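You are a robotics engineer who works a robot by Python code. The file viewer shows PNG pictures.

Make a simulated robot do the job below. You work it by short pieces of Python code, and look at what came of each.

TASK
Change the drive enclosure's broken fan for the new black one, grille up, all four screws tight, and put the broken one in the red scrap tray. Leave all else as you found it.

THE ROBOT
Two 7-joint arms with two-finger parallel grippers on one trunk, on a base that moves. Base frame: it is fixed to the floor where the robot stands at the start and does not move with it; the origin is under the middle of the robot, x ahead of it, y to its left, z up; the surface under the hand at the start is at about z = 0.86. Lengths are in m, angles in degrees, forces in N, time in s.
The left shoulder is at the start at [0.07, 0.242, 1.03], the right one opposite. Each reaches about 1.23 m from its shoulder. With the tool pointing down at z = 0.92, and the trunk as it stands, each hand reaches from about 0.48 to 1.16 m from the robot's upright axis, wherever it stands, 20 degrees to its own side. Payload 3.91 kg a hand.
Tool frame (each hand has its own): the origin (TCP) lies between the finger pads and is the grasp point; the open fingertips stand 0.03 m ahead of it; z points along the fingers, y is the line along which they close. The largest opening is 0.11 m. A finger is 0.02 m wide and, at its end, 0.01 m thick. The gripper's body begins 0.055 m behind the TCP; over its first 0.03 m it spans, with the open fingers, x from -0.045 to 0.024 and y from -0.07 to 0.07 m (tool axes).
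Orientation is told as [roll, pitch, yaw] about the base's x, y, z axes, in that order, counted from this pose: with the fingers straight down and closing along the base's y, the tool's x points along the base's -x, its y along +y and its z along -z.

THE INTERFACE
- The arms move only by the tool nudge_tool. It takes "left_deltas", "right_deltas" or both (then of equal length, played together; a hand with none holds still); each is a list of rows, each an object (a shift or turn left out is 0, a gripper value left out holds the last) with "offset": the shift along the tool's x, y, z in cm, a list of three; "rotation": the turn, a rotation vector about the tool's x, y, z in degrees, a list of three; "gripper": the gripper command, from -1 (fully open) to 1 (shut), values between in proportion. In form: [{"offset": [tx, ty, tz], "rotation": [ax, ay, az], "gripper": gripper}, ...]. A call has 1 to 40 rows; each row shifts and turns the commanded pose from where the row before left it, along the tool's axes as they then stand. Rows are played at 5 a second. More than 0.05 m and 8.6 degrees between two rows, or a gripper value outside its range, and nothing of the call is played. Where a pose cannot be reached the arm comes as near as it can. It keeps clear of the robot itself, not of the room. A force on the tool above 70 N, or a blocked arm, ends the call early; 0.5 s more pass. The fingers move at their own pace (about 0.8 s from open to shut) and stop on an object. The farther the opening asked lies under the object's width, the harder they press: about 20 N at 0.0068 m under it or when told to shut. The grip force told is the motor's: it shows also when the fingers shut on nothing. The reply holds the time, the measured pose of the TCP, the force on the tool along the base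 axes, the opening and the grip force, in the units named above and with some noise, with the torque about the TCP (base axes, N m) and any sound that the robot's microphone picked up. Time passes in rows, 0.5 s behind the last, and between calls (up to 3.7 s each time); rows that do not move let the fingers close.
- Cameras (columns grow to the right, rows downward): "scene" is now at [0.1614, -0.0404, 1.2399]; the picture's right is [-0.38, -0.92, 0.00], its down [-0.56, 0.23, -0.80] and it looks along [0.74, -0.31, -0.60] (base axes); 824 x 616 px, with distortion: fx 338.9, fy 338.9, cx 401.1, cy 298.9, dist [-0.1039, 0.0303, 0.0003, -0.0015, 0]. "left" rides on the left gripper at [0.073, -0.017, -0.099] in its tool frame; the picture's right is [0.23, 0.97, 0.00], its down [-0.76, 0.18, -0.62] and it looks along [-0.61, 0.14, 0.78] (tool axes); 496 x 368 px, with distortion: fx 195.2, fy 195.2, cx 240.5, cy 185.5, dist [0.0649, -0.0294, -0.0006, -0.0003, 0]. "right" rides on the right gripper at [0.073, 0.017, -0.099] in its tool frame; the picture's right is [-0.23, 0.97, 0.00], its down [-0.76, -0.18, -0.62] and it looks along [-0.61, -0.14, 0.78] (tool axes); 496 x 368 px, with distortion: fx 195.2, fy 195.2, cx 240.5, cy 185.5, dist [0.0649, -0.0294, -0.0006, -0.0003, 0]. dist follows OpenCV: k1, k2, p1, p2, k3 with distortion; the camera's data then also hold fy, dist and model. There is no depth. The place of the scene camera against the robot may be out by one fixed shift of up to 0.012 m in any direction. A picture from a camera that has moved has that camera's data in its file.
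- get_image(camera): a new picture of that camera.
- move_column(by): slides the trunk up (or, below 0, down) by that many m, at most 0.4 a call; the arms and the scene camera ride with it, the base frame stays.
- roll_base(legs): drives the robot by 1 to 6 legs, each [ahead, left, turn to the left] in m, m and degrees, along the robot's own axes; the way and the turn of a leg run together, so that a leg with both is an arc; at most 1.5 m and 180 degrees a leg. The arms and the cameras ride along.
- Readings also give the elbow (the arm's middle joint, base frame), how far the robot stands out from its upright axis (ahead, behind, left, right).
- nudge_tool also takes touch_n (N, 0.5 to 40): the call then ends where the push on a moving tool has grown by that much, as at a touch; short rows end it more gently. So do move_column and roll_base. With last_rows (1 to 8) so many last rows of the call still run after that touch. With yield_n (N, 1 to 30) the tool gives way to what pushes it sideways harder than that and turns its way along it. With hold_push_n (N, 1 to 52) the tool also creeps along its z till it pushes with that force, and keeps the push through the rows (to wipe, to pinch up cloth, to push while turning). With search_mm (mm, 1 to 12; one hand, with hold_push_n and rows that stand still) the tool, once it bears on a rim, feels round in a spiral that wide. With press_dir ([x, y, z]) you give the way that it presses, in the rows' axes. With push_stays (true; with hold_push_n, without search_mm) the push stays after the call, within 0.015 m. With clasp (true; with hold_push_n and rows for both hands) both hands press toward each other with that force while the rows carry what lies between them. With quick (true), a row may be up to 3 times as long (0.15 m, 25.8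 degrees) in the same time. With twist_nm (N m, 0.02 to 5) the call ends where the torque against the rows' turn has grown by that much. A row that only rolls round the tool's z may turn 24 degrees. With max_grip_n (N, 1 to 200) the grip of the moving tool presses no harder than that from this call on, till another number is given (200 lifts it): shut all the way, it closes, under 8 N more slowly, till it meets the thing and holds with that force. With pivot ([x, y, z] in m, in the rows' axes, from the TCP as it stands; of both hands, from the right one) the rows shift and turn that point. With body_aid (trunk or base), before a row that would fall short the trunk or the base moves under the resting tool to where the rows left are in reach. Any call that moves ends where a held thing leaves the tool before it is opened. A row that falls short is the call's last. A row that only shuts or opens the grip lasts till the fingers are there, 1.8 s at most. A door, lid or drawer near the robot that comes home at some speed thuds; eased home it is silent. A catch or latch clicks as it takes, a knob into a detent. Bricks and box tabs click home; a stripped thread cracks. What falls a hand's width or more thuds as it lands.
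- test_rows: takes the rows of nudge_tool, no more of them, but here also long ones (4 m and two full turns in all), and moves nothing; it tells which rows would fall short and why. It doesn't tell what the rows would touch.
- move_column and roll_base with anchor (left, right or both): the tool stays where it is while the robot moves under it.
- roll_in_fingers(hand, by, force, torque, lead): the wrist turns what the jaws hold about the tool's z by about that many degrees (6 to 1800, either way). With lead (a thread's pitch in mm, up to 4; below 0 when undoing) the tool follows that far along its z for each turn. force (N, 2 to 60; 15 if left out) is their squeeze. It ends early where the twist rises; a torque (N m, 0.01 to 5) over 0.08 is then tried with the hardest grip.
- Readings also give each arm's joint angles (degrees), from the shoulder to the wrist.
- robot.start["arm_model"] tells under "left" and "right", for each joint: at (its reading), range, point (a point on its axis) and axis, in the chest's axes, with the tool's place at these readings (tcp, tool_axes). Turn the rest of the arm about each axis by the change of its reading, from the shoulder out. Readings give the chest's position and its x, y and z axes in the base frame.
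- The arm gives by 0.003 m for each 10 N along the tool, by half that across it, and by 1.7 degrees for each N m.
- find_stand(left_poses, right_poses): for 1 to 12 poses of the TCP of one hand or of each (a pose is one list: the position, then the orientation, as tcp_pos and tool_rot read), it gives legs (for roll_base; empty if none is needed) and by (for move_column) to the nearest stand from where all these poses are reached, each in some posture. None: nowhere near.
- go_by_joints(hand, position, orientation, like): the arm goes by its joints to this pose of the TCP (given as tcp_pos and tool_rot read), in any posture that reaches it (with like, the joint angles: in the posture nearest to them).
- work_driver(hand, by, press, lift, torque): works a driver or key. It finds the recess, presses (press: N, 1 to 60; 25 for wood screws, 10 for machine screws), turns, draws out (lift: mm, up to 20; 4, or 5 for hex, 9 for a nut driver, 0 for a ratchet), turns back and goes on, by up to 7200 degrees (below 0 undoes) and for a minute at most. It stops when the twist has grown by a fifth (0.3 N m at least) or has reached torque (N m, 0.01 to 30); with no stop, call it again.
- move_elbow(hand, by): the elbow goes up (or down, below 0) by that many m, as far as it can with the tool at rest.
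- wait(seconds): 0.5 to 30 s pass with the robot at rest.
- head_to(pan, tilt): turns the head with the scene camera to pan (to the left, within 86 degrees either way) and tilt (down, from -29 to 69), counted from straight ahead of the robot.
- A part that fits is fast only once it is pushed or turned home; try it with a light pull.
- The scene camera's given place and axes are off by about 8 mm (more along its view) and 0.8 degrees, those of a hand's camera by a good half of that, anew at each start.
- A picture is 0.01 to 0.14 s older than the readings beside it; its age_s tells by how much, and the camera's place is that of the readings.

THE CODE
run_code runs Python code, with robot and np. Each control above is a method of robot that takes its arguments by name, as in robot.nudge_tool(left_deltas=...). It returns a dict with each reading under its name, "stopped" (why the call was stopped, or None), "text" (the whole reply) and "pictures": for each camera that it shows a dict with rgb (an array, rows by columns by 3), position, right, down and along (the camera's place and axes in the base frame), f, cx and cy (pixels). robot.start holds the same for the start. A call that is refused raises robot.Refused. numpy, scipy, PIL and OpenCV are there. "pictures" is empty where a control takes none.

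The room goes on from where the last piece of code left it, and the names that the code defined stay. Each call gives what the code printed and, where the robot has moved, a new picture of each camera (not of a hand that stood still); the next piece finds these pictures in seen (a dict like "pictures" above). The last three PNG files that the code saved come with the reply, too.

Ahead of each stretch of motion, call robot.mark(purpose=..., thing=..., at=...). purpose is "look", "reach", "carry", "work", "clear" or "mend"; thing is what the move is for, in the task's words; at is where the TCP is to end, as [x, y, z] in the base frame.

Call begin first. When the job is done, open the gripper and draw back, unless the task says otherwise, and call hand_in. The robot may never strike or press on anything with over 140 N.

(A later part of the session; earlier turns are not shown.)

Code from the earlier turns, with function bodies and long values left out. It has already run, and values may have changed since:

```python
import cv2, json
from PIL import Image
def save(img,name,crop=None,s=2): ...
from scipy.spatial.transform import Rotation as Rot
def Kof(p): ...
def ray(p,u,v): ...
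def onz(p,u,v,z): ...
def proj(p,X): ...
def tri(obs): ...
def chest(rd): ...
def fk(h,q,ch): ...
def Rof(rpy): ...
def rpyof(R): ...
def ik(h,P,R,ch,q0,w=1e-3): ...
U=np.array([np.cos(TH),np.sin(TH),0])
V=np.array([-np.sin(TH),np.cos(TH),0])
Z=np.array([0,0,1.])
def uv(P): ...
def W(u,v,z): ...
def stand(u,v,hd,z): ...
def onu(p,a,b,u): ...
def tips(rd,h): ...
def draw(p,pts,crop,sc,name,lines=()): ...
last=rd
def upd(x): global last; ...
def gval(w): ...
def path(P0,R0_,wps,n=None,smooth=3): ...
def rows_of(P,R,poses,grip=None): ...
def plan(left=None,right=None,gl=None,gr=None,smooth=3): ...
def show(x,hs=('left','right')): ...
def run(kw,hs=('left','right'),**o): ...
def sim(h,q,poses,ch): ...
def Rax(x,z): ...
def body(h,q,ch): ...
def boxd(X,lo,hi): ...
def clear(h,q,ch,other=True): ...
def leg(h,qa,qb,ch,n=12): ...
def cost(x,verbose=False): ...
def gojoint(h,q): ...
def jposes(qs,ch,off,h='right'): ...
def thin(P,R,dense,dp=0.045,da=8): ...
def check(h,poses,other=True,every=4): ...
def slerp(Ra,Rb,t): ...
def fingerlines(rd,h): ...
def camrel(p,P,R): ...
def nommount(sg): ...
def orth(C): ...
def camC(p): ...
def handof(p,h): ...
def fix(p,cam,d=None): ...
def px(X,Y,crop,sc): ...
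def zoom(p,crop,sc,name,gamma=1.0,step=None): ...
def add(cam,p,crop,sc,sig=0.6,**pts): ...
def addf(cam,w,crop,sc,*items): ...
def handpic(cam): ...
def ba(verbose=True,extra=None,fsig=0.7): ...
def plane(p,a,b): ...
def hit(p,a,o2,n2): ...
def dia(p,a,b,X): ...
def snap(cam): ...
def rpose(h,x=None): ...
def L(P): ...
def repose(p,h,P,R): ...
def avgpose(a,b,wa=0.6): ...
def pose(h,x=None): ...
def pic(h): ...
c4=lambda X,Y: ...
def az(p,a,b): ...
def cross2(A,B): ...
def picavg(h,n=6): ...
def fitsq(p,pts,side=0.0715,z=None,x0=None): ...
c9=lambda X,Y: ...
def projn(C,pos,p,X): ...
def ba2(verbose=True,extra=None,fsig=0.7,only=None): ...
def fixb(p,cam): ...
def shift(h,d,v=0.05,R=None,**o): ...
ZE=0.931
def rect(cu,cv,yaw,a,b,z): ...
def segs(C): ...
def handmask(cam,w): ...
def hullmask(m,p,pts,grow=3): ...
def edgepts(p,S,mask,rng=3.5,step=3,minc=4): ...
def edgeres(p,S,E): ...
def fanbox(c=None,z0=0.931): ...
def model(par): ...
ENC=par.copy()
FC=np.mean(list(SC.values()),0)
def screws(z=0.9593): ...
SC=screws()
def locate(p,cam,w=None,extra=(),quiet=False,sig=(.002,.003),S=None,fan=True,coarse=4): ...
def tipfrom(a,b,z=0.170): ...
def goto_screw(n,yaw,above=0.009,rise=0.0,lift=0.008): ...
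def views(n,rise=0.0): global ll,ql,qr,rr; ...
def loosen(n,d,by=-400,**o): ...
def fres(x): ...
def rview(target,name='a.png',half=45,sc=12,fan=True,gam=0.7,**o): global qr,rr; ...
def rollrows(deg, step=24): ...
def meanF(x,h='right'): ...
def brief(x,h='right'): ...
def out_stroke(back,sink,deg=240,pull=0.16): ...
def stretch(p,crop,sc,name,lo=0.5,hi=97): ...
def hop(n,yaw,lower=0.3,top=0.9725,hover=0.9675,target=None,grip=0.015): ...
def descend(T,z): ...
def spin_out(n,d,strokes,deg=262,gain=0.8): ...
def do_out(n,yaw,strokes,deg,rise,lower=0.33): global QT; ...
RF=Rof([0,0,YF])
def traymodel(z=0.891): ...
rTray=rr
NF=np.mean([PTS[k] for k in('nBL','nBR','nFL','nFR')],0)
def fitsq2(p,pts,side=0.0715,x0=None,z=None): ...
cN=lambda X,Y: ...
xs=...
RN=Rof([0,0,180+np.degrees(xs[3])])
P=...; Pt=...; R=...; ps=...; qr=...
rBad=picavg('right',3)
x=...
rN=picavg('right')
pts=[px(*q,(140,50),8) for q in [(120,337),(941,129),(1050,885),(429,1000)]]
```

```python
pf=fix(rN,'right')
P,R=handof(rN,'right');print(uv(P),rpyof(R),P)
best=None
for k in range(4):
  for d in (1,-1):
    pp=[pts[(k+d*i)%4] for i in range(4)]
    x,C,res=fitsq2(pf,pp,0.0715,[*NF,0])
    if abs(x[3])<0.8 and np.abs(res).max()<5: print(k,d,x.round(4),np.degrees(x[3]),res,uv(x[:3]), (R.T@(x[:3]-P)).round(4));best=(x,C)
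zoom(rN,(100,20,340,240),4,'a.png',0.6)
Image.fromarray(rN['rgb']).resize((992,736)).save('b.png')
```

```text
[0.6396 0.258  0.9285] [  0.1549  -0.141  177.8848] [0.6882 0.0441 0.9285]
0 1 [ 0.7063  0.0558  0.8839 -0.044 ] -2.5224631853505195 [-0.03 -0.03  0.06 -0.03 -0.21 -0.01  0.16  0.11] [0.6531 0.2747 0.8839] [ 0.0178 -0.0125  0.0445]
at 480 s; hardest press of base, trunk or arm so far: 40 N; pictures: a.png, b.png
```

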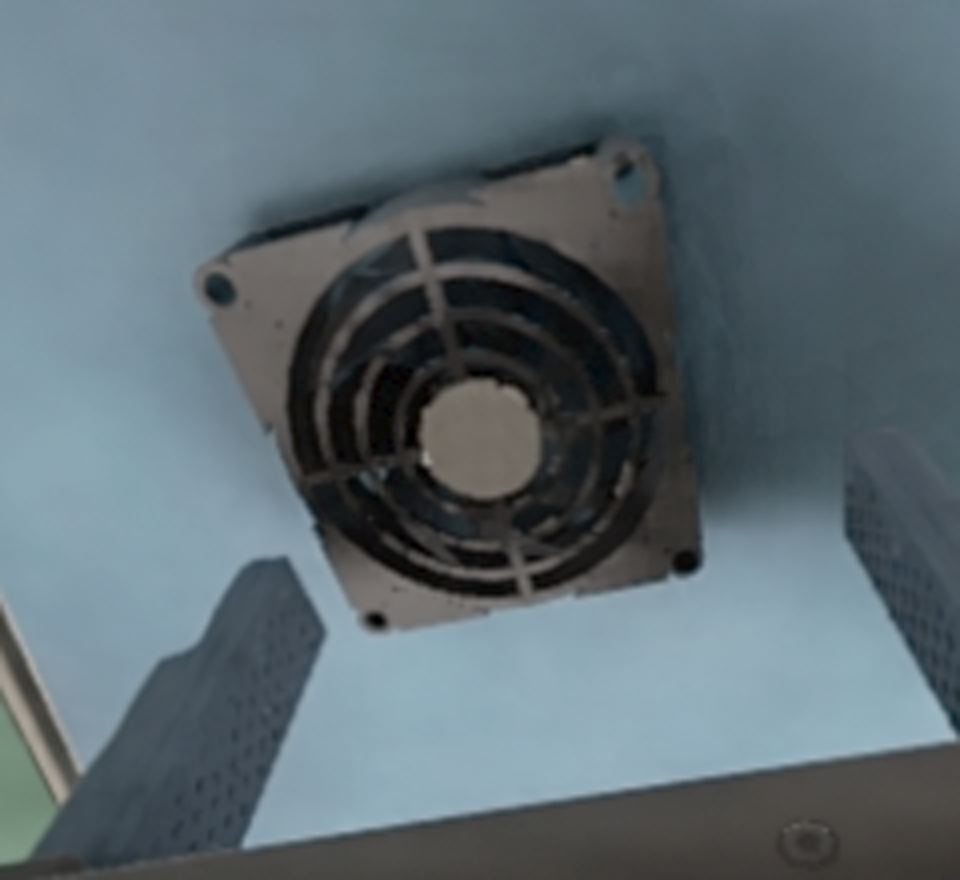

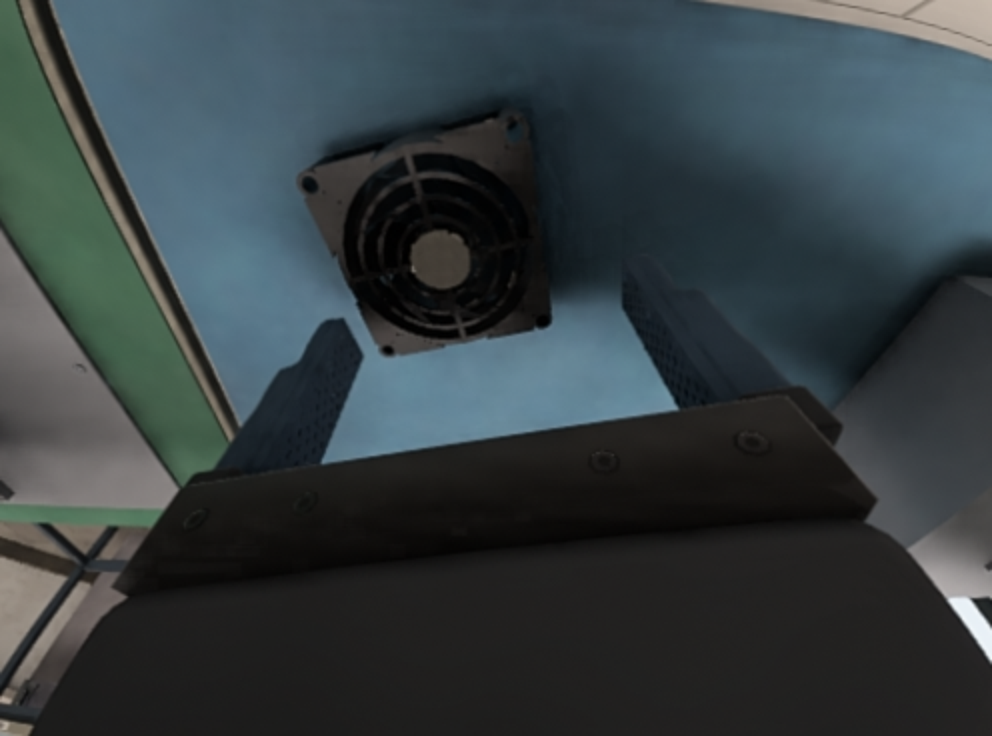

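```python
x,C=best
s=snap('scene');sf=fix(s,'scene')
print(proj(sf,C).round(1))
img=cv2.resize(s['rgb'],None,fx=1,fy=1)
pp=proj(sf,C);c=pp.mean(0)
x0=int(max(0,c[0]-80));y0=int(max(0,c[1]-70))
crop=(x0,y0,x0+160,y0+140)
im=(255*(s['rgb'][crop[1]:crop[3],crop[0]:crop[2]]/255.)**.7).astype(np.uint8);im=cv2.resize(im,None,fx=6,fy=6,interpolation=cv2.INTER_CUBIC)
for q in pp: cv2.circle(im,(int((q[0]-x0+.5)*6),int((q[1]-y0+.5)*6)),5,(255,0,0),1)
Image.fromarray(im).save('a.png');Image.fromarray(s['rgb']).save('b.png')
```

```text
[[291.4 349.1]
 [319.9 333.9]
 [337.4 351.2]
 [307.9 368.3]]
at 480 s; hardest press of base, trunk or arm so far: 40 N; pictures: a.png, b.png
```

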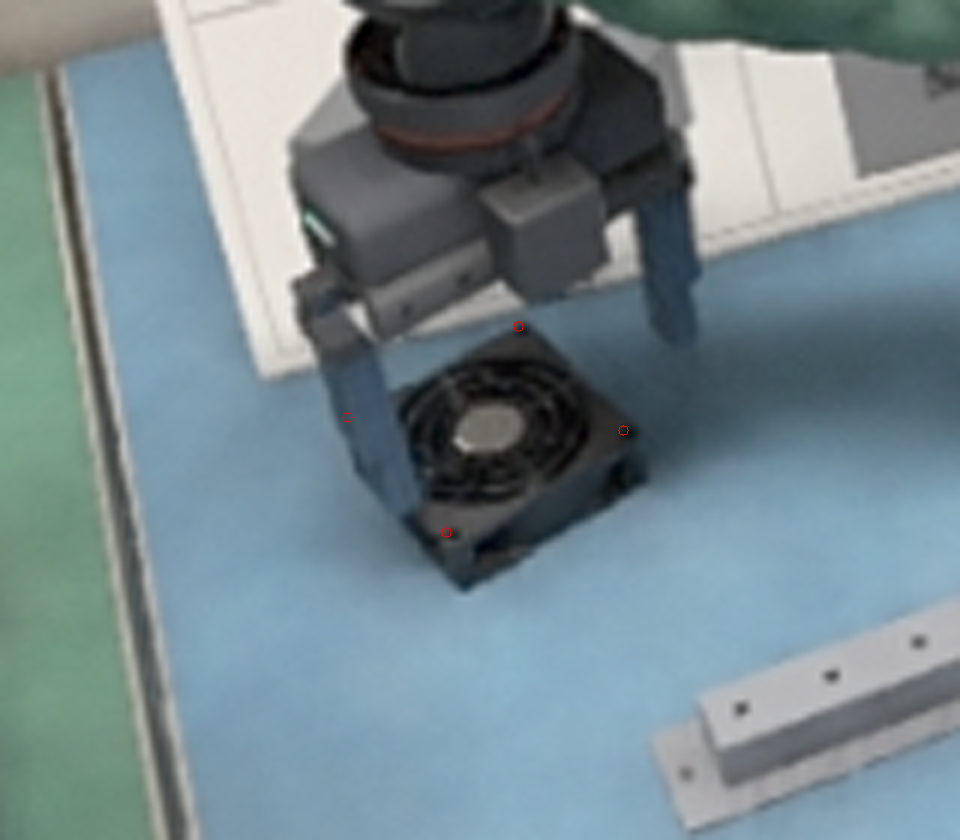

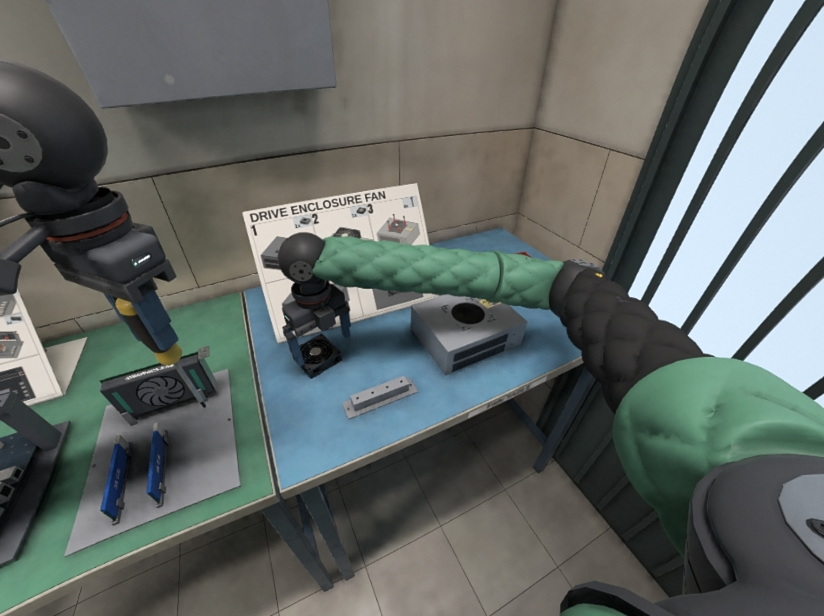

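```python
NF2=x.copy()
P,R=handof(rN,'right')
Rt=Rof([0,0,180+np.degrees(NF2[3])]);Pt=np.r_[NF2[:2],NF2[2]+0.013]
ps=[(P+(np.r_[Pt[:2],P[2]]-P)*.45,slerp(R,Rt,.5) if False else Rt),(np.r_[Pt[:2],P[2]-.003],Rt),(np.r_[Pt[:2],P[2]-.010],Rt),(np.r_[Pt[:2],P[2]-.021],Rt),(np.r_[Pt[:2],Pt[2]+.003],Rt),(Pt,Rt)]
robot.mark(purpose='reach',thing='new black fan',at=L(Pt))
x=upd(robot.nudge_tool(right_deltas=rows_of(P,R,ps,{0:-1}),touch_n=8));brief(x)
r1=picavg('right');Image.fromarray((255*(r1['rgb']/255.)**.7).astype(np.uint8)).resize((992,736),Image.BICUBIC).save('a.png')
```

```text
482.6 None uv [0.6538 0.2736 0.8957] [-0.1, 0.1, 177.4] F [ 1.6 -0.1  0.4] T [-0.02, 0.02, 0.0] w 0.1098 0.0 q7 -127.0 elb [ 0.43 -0.18  1.03] []
at 483 s; hardest press of base, trunk or arm so far: 40 N; pictures: scene, right, a.png
```

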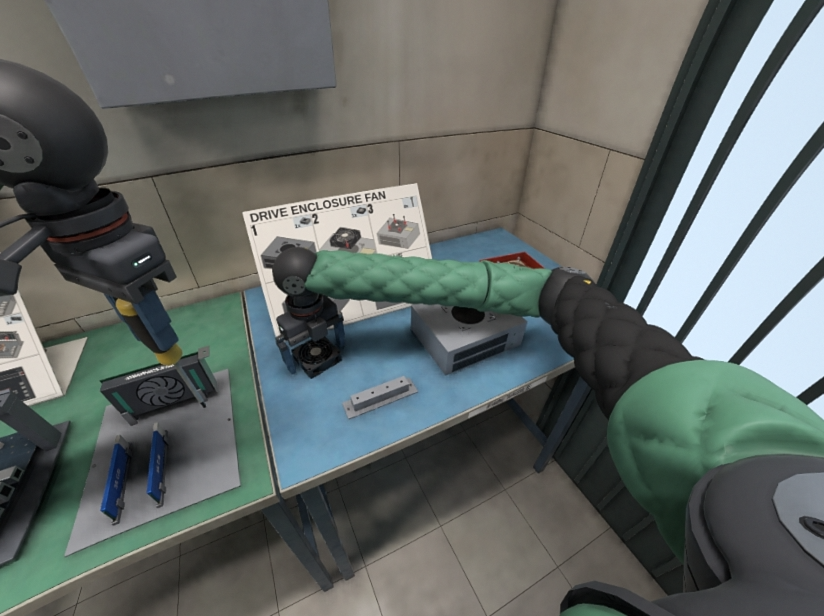

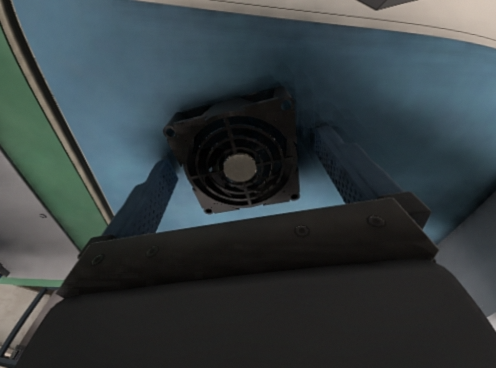

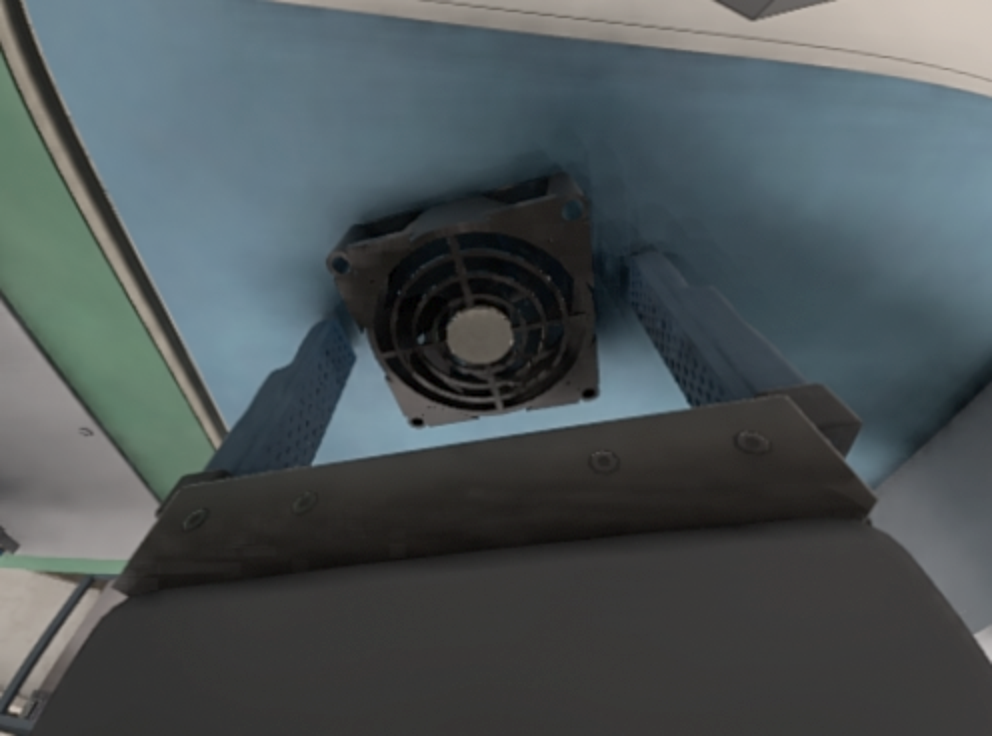

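```python
robot.mark(purpose='reach',thing='new black fan',at=L(Pt))
x=upd(robot.nudge_tool(right_deltas=[{'gripper':1}],max_grip_n=200));brief(x)
r1=picavg('right');zoom(r1,(150,70,320,230),6,'a.png',0.6)
print(RF,rpyof(RF),FC,uv(FC),{k:uv(v) for k,v in SC.items()})
```

```text
483.7 None uv [0.6536 0.2738 0.8958] [-0.1, 0.1, 177.4] F [-0.06 -0.51  0.38] T [-0.03, -0.09, 0.0] w 0.079 19.8 q7 -127.0 elb [ 0.43 -0.18  1.03] []
[[ 0.9463 -0.3234  0.    ]
 [-0.3234 -0.9463  0.    ]
 [ 0.      0.     -1.    ]] [  0.       0.     161.1313] [ 0.5239 -0.2271  0.9595] [ 0.5687 -0.0512  0.9595] {'FL': array([ 0.5335, -0.0153,  0.9593]), 'BL': array([ 0.6045, -0.016 ,  0.9593]), 'BR': array([ 0.6038, -0.087 ,  0.9593]), 'FR': array([ 0.5328, -0.0863,  0.9593])}
at 484 s; hardest press of base, trunk or arm so far: 40 N; pictures: scene, right, a.png
```

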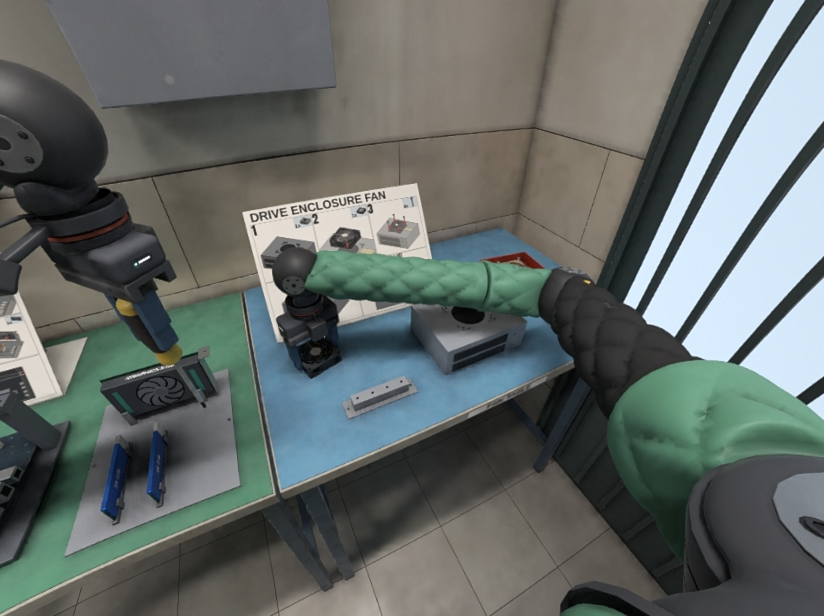

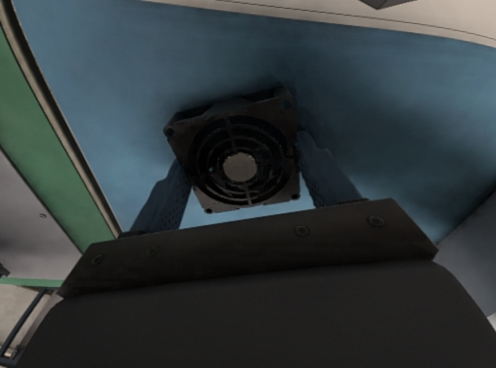

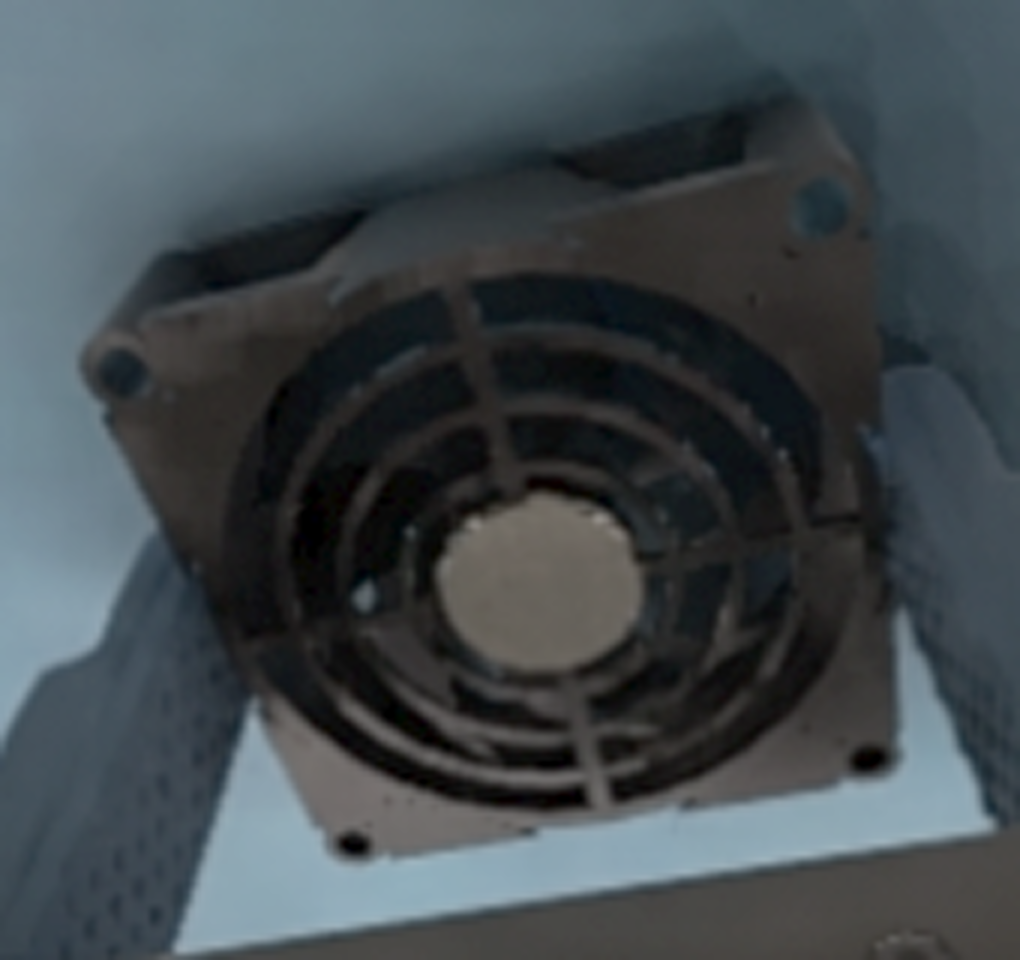

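```python
def inhand(p,pts,side=0.0715,z0=0.013):
    q=dict(fix(handpic('right'),'right'))
    out=None
    for k in range(4):
        for d in(1,-1):
            pp=[pts[(k+d*i)%4] for i in range(4)]
            x,C,res=fitsq2(q,pp,side,[0,0,z0,0])
            if abs(x[3])<0.5 and np.abs(res).max()<3 and abs(x[2])<.06: out=(x,C,res)
    return out
hp=[px(*q,(150,70),6) for q in[(121,370),(821,206),(870,758),(353,843)]]
FH=inhand(r1,hp);print((FH[0][:3]*1000).round(2),np.degrees(FH[0][3]),FH[2])
P,R=pose('right')
Ph=np.r_[FC[:2],0.992]
wps=[(P+[0,0,0.05],R,0.12),(W(0.625,0.20,1.005),None,0.16),(W(0.58,0.03,1.012),RF,0.2),(np.r_[FC[:2],1.005],RF,0.14),(Ph,RF,0.06)]
ps=path(P,R,wps);print(len(ps));check('right',ps,other=False)
kw={'right_deltas':rows_of(P,R,ps)}
print(robot.test_rows(**kw)['text'])
```

```text
[ 0.26 -0.18 13.33] -0.34660739638291976 [ 0.09 -0.27  0.17  0.11  0.01  0.23 -0.35  0.02]
16
clear [ 0.101  0.24   0.21   0.015 -0.004 -0.005] maxerr 0.0
    [  64.   39.  -71.  112.   72.  -99. -127.] [ 0.43 -0.17  1.03]
    [  68.   43.  -67.  117.   79. -103. -127.] [ 0.42 -0.21  1.07]
    [  67.   58.  -63.  123.   83. -102. -125.] [ 0.32 -0.31  1.11]
    [  63.   73.  -61.  123.   86.  -97. -131.] [ 0.2  -0.37  1.14]
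    [  62.   75.  -61.  123.   85.  -95. -134.] [ 0.18 -0.38  1.15]
every row is in reach
at 484 s; hardest press of base, trunk or arm so far: 40 N; pictures: scene
```

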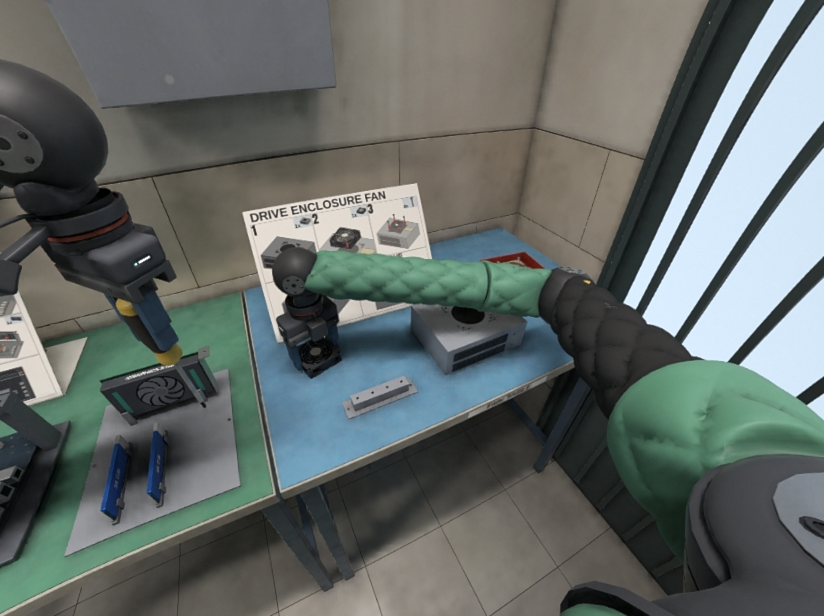

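```python
ch=chest(last);q=np.array(last['right_joint angles']);off=pose('right')[0]-fk('right',q,ch)[0]
o=sim('right',q,[(p-off,r_) for p,r_ in ps],ch)
for (q,e,el),(p,r_) in zip(o,ps): print(uv(p).round(3),np.round(clear('right',q,ch,False)[0],3))
```

```text
[0.654 0.274 0.904] [ 0.306  0.24   0.258  0.015  0.01  -0.005]
[0.654 0.274 0.92 ] [0.306 0.24  0.246 0.015 0.015 0.003]
[0.651 0.267 0.942] [0.3   0.242 0.23  0.017 0.025 0.025]
[0.646 0.253 0.962] [0.288 0.248 0.219 0.023 0.039 0.046]
[0.637 0.231 0.981] [0.269 0.256 0.212 0.031 0.058 0.064]
[0.628 0.204 0.995] [0.248 0.266 0.21  0.041 0.057 0.079]
[0.618 0.173 1.004] [0.223 0.275 0.212 0.05  0.028 0.088]
[0.608 0.137 1.008] [0.197 0.285 0.219 0.06  0.011 0.091]
[0.598 0.1   1.009] [0.172 0.295 0.226 0.07  0.013 0.093]
[0.589 0.063 1.01 ] [0.149 0.305 0.236 0.08  0.014 0.094]
[0.581 0.029 1.011] [0.132 0.313 0.249 0.088 0.015 0.095]
[ 0.576 -0.001  1.009] [0.119 0.319 0.262 0.094 0.013 0.093]
[ 0.572 -0.026  1.007] [0.109 0.322 0.276 0.098 0.011 0.091]
[ 0.57  -0.043  1.001] [0.104 0.325 0.287 0.1   0.005 0.085]
[ 0.569 -0.051  0.996] [ 0.101  0.326  0.294  0.101 -0.     0.08 ]
[ 0.569 -0.051  0.992] [ 0.101  0.326  0.296  0.101 -0.004  0.076]
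at 484 s; hardest press of base, trunk or arm so far: 40 N; pictures: none, as the robot has not moved
```

```python
robot.mark(purpose='carry',thing='new black fan',at=L(Ph))
x=upd(robot.nudge_tool(**kw));brief(x)
rr=picavg('right')
Image.fromarray((255*(rr['rgb']/255.)**.7).astype(np.uint8)).resize((992,736),Image.BICUBIC).save('a.png');zoom(rr,(150,70,320,230),6,'b.png',0.6)
```

```text
488.0 None uv [ 0.5676 -0.0519  0.9911] [-0.1, -0.1, 160.9] F [ 0.3 -0.1 -0.2] T [0.01, 0.0, 0.03] w 0.079 19.8 q7 -133.7 elb [ 0.18 -0.37  1.15] []
at 488 s; hardest press of base, trunk or arm so far: 40 N; pictures: scene, right, a.png, b.png
```

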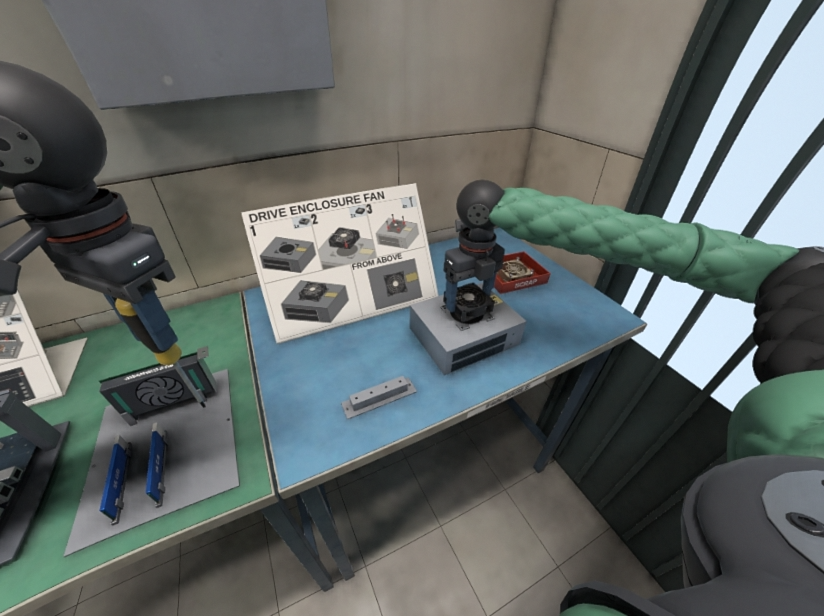

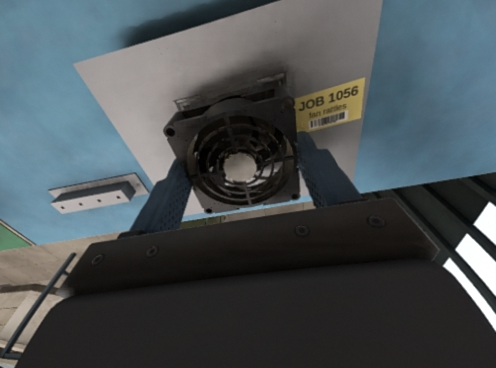

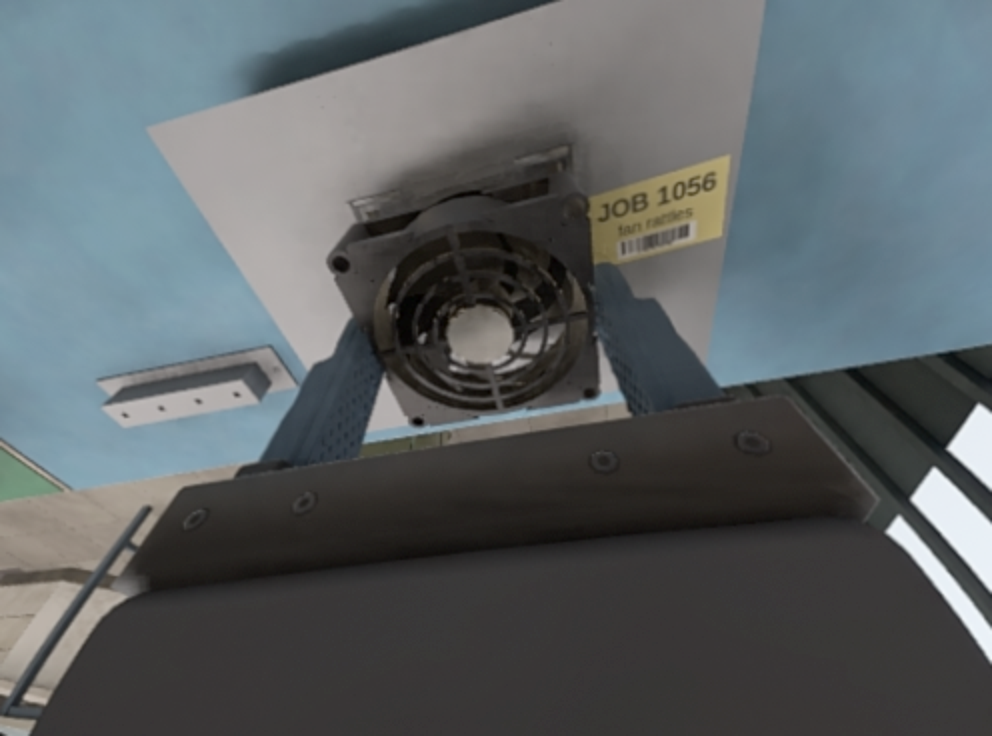

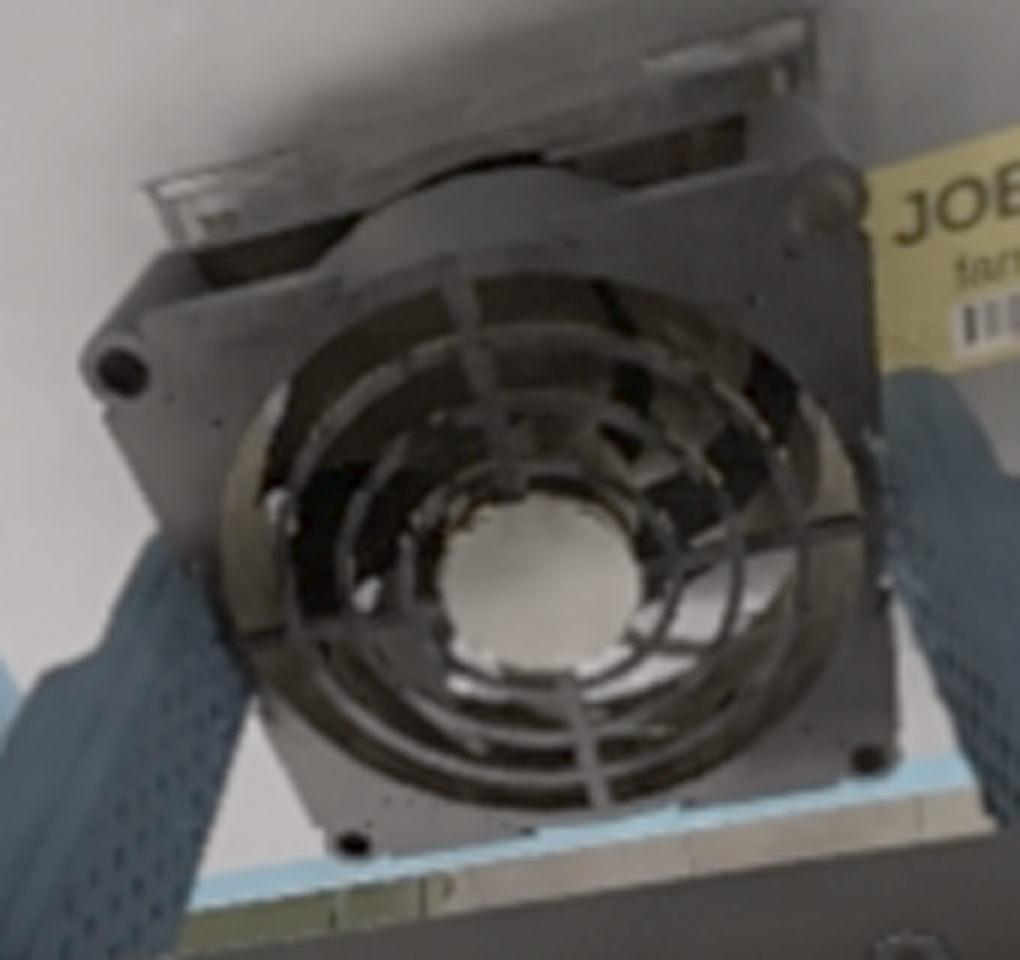

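```python
def heldpts(p):
    P,R=handof(p,'right');return [P+R@np.array([a*.042,b*.042,z_]) for a in(-1,1) for b in(-1,1) for z_ in(0.012,0.04)]
def fanview(name='a.png'):
    global rr,qr
    rr=picavg('right');qr=locate(rr,'right',extra=[heldpts(rr)],fan=False,sig=(.004,.003))
    P,R=qr['hand'];c=P+R@(FH[0][:3]+[0,0,.025])
    Rf=R@Rot.from_rotvec([0,0,FH[0][3]]).as_matrix()
    print('fan bottom centre - seat uv mm',(uv(c-np.r_[FC[:2],ZE])*1000).round(2),'fan rpy',rpyof(Rf).round(2),'seat yaw',rpyof(RF)[2].round(2),'hand',uv(P))
    return c,Rf
c,Rf=fanview()
seat=rect(FC@U,FC@V,ENC[2],.081,.081,ZE+.003)+[np.r_[SC[k][:2],ZE] for k in SC]
print(ENC)
q=dict(qr);q['rgb']=(255*(q['rgb']/255.)**.7).astype(np.uint8)
draw(q,seat,(160,55,310,135),8,'a.png')
zoom(rr,(160,55,310,135),8,'b.png',0.7)
```

```text
right edges 170 [38 40 45  2  0 22 13 10] med 0.06 cam e [-0.4 -2.7  2.1] [-0.2   0.05  0.04] hand shift uv [ 0.5  0.2 -3. ]
fan bottom centre - seat uv mm [ 0.04  0.76 18.7 ] fan rpy [ -0.08  -0.31 161.3 ] seat yaw 161.13 hand [ 0.5687 -0.0506  0.988 ]
[ 0.5687 -0.0512 -0.0099  0.16    0.1996  0.5782 -0.1229  0.041   0.0298  0.05  ]
at 488 s; hardest press of base, trunk or arm so far: 40 N; pictures: a.png, b.png
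```

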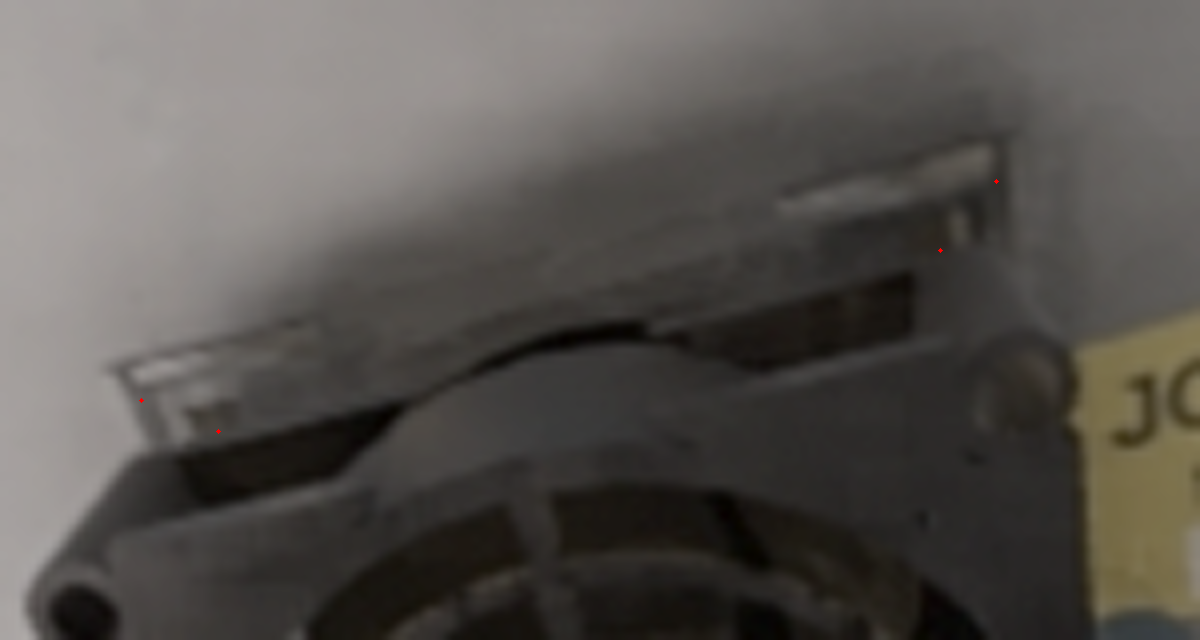

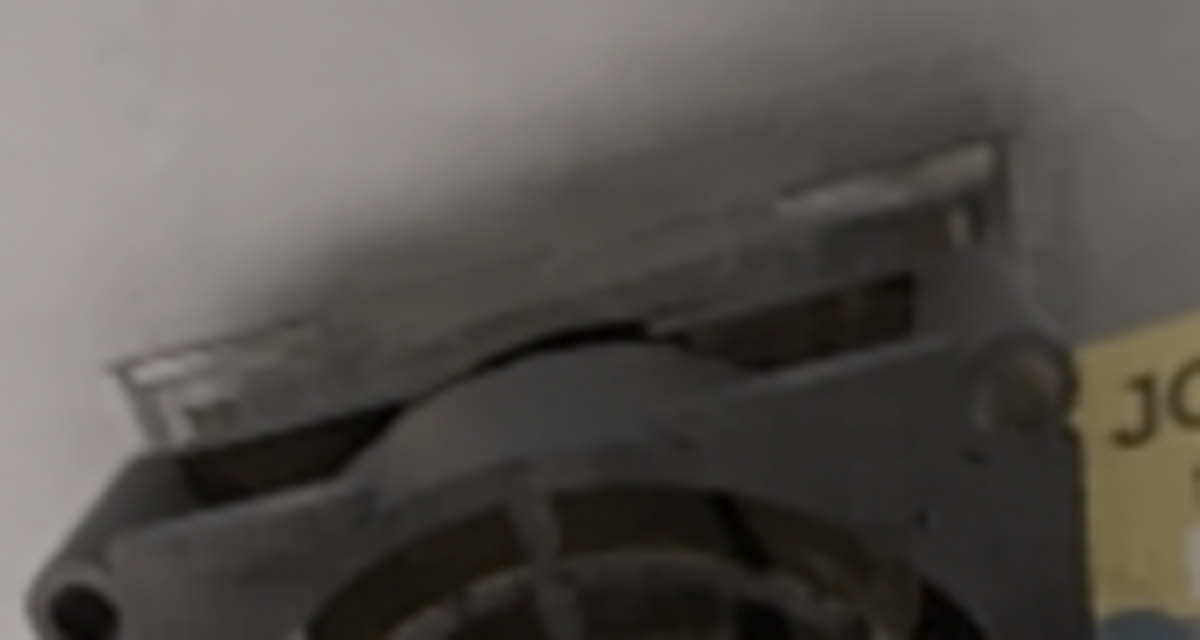

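```python
P,R=qr['hand']
Rt=RF@Rot.from_rotvec([0,0,-FH[0][3]]).as_matrix()
Pt=np.r_[FC[:2],ZE]-Rt@(FH[0][:3]+[0,0,.025])
ps=[(Pt+[0,0,dz],Rt) for dz in(.014,.010,.006,.004,.002,0,-.001,-.002,-.003)]
robot.mark(purpose='carry',thing='new black fan',at=L(Pt))
x=upd(robot.nudge_tool(right_deltas=rows_of(P,R,ps),touch_n=5));brief(x)
c,Rf=fanview()
zoom(rr,(150,70,320,230),6,'b.png',0.6)
```

```text
490.6 stopped in row 9 (right hand): the force on the tool changed by as much as was asked; the commanded pose now lies on the row's line, as far along as the tool got uv [ 0.5687 -0.0514  0.9714] [-0.2, 0.1, 160.8] F [-0.2  0.5 -0.5] T [0.01, 0.0, -0.03] w 0.079 20.0 q7 -133.9 elb [ 0.18 -0.38  1.14] ["stopped in row 9 (right hand): the force on the tool changed by as much as was asked; the commanded pose now lies on the row's line, as far along as the tool got"]
right edges 172 [39 39 45  0  0 27 14  8] med 0.06 cam e [-0.3 -2.6  2.8] [-0.15  0.08 -0.01] hand shift uv [ 0.1  0.1 -3.7]
fan bottom centre - seat uv mm [ 0.07  0.1  -1.1 ] fan rpy [ -0.2   -0.08 161.23] seat yaw 161.13 hand [ 0.5685 -0.0514  0.9682]
at 491 s; hardest press of base, trunk or arm so far: 40 N; pictures: scene, right, b.png
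```

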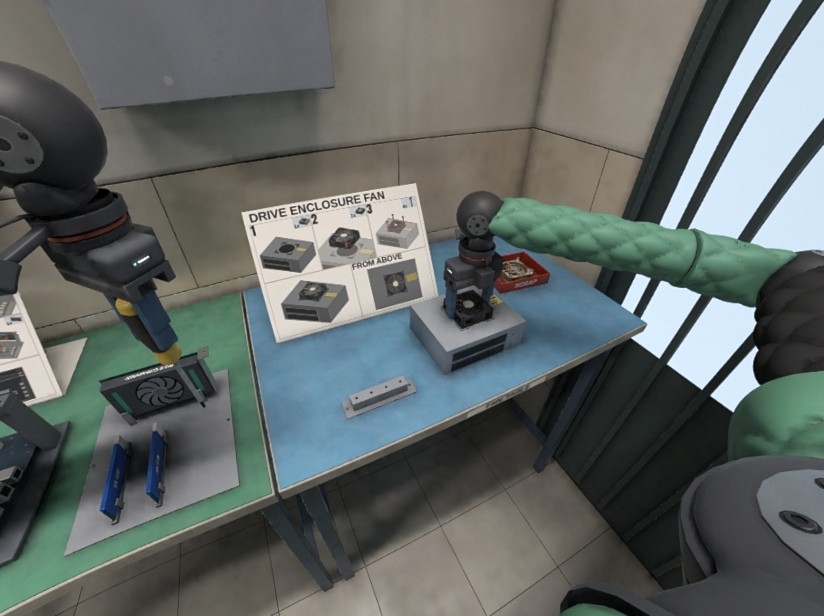

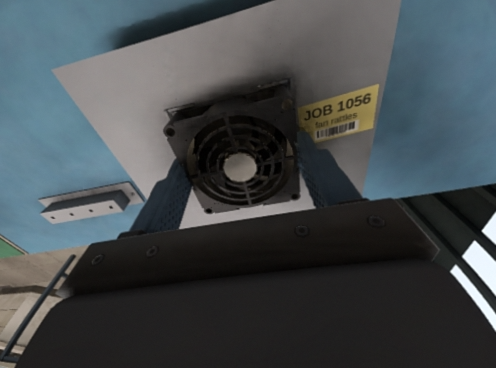

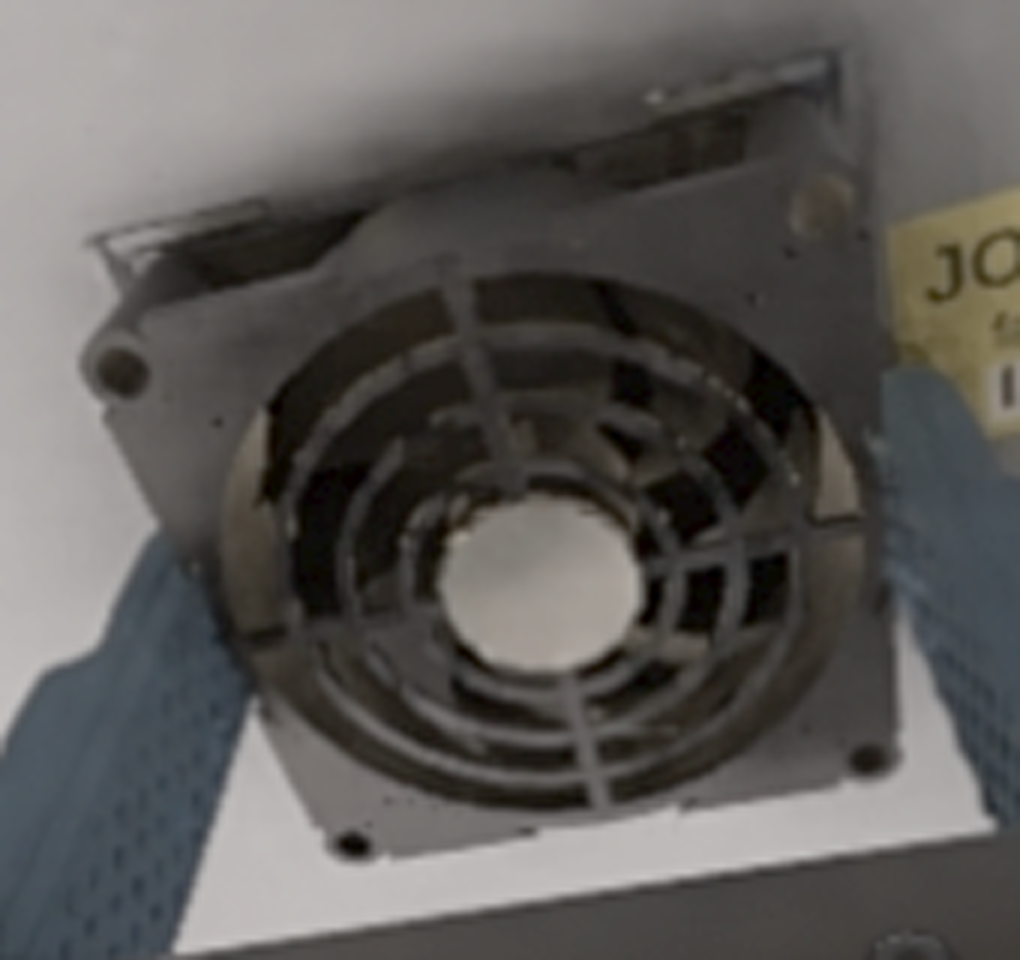

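```python
rSeat=rr;qSeat=qr
hpT=[px(*q,(130,60),6) for q in[(220,482),(963,315),(997,875),(463,958)]]
o=inhand(rTray,hpT,z0=0.005);print((o[0][:3]*1000).round(2),np.degrees(o[0][3]),o[2])
PT_,RT_=handof(rTray,'right');print(uv(PT_),rpyof(RT_))
HT=np.array([PT_+RT_@c_ for c_ in o[1]]);print(np.array([uv(h_) for h_ in HT]))
zoom(rTray,(130,60,330,230),6,'a.png',0.8)
print([ (j['range']) for j in robot.start['arm_model']['right']['joints']] if 'joints' in robot.start['arm_model']['right'] else robot.start['arm_model']['right'])
```

```text
[-1.2  -0.49  4.33] 0.12783151666715942 [-0.39  0.07  0.21 -0.39 -0.06  0.19  0.34  0.22]
[ 0.7166 -0.3241  0.9003] [  0.0146   0.0521 154.4907]
[[ 0.7463 -0.3635  0.896 ]
 [ 0.7555 -0.2926  0.896 ]
 [ 0.6845 -0.2835  0.8959]
 [ 0.6754 -0.3544  0.8959]]
{'at': [96.04, -12.48, 72.33, 97.49, 81.93, 107.88, 92.87], 'range': [[-66.0, 170.0], [-23.0, 147.0], [-147.0, 147.0], [2.0, 144.0], [-164.0, 164.0], [-115.0, 115.0], [-172.0, 172.0]], 'point': [[0.0583, -0.1559, 0.0014], [0.0583, -0.2426, 0.0014], [0.2157, -0.2075, 0.0198], [0.5891, -0.1602, 0.075], [0.6322, -0.3086, 0.1299], [0.6462, -0.6313, 0.2343], [0.6474, -0.6313, 0.1794]], 'axis': [[0.0, -1.0, -0.0001], [0.1164, 0.0001, -0.9932], [0.9697, 0.2162, 0.1137], [0.1761, -0.2963, -0.9387], [0.0413, -0.9506, 0.3078], [0.9985, 0.0505, 0.0219], [0.0219, 0.0002, -0.9998]], 'slides': [False, False, False, False, False, False, False], 'tcp': [0.6503, -0.6312, 0.0444], 'tool_axes': [[-0.9998, -0.0004, -0.0219], [-0.0004, 1.0, 0.0002], [0.0219, 0.0002, -0.9998]]}
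at 491 s; hardest press of base, trunk or arm so far: 40 N; pictures: a.png
```

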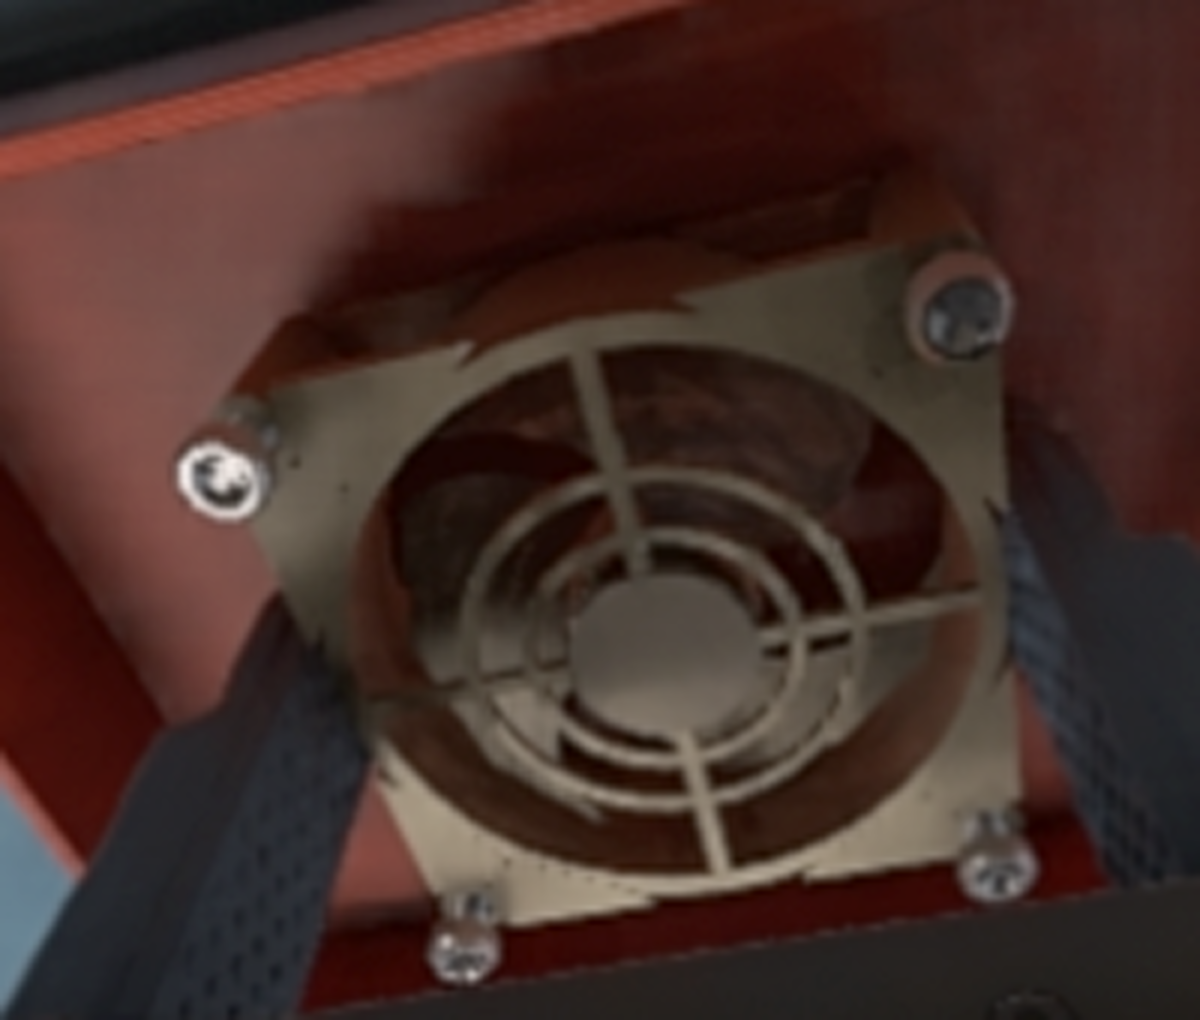

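```python
RTr=Rof([0,0,154.5])
P,R=pose('right')
Ph=HT[2]+[0,0,0.008+0.03]
wps=[(P+[0,0,0.035],R,0.12),(W(0.63,-0.19,1.005),RTr,0.22),(Ph+[0,0,0.035],RTr,0.2),(Ph,RTr,0.10)]
ps=path(P,R,wps);print(len(ps));check('right',ps,other=False)
for p,r_ in ps: print(uv(p).round(3))
rows=[{'gripper':gval(0.095)}]+rows_of(P,R,ps,{3:gval(0.019)})
print(robot.test_rows(right_deltas=rows)['text'])
```

```text
12
clear [ 0.091  0.214  0.297  0.074 -0.005  0.016] maxerr 0.0
    [  60.   75.  -61.  122.   84.  -94. -134.] [ 0.18 -0.38  1.14]
    [  62.   77.  -59.  112.   86.  -95. -142.] [ 0.16 -0.39  1.16]
    [  61.   75.  -60.   95.   83.  -93. -156.] [ 0.18 -0.38  1.15]
    [  59.   75.  -61.   92.   82.  -90. -157.] [ 0.18 -0.38  1.14]
[ 0.568 -0.051  0.979]
[ 0.571 -0.057  0.991]
[ 0.579 -0.076  1.002]
[ 0.593 -0.107  1.006]
[ 0.61  -0.146  1.006]
[ 0.628 -0.182  1.002]
[ 0.645 -0.216  0.994]
[ 0.663 -0.247  0.983]
[ 0.677 -0.27   0.969]
[ 0.684 -0.282  0.953]
[ 0.685 -0.283  0.94 ]
[ 0.685 -0.283  0.934]
every row is in reach
at 491 s; hardest press of base, trunk or arm so far: 40 N; pictures: scene
```

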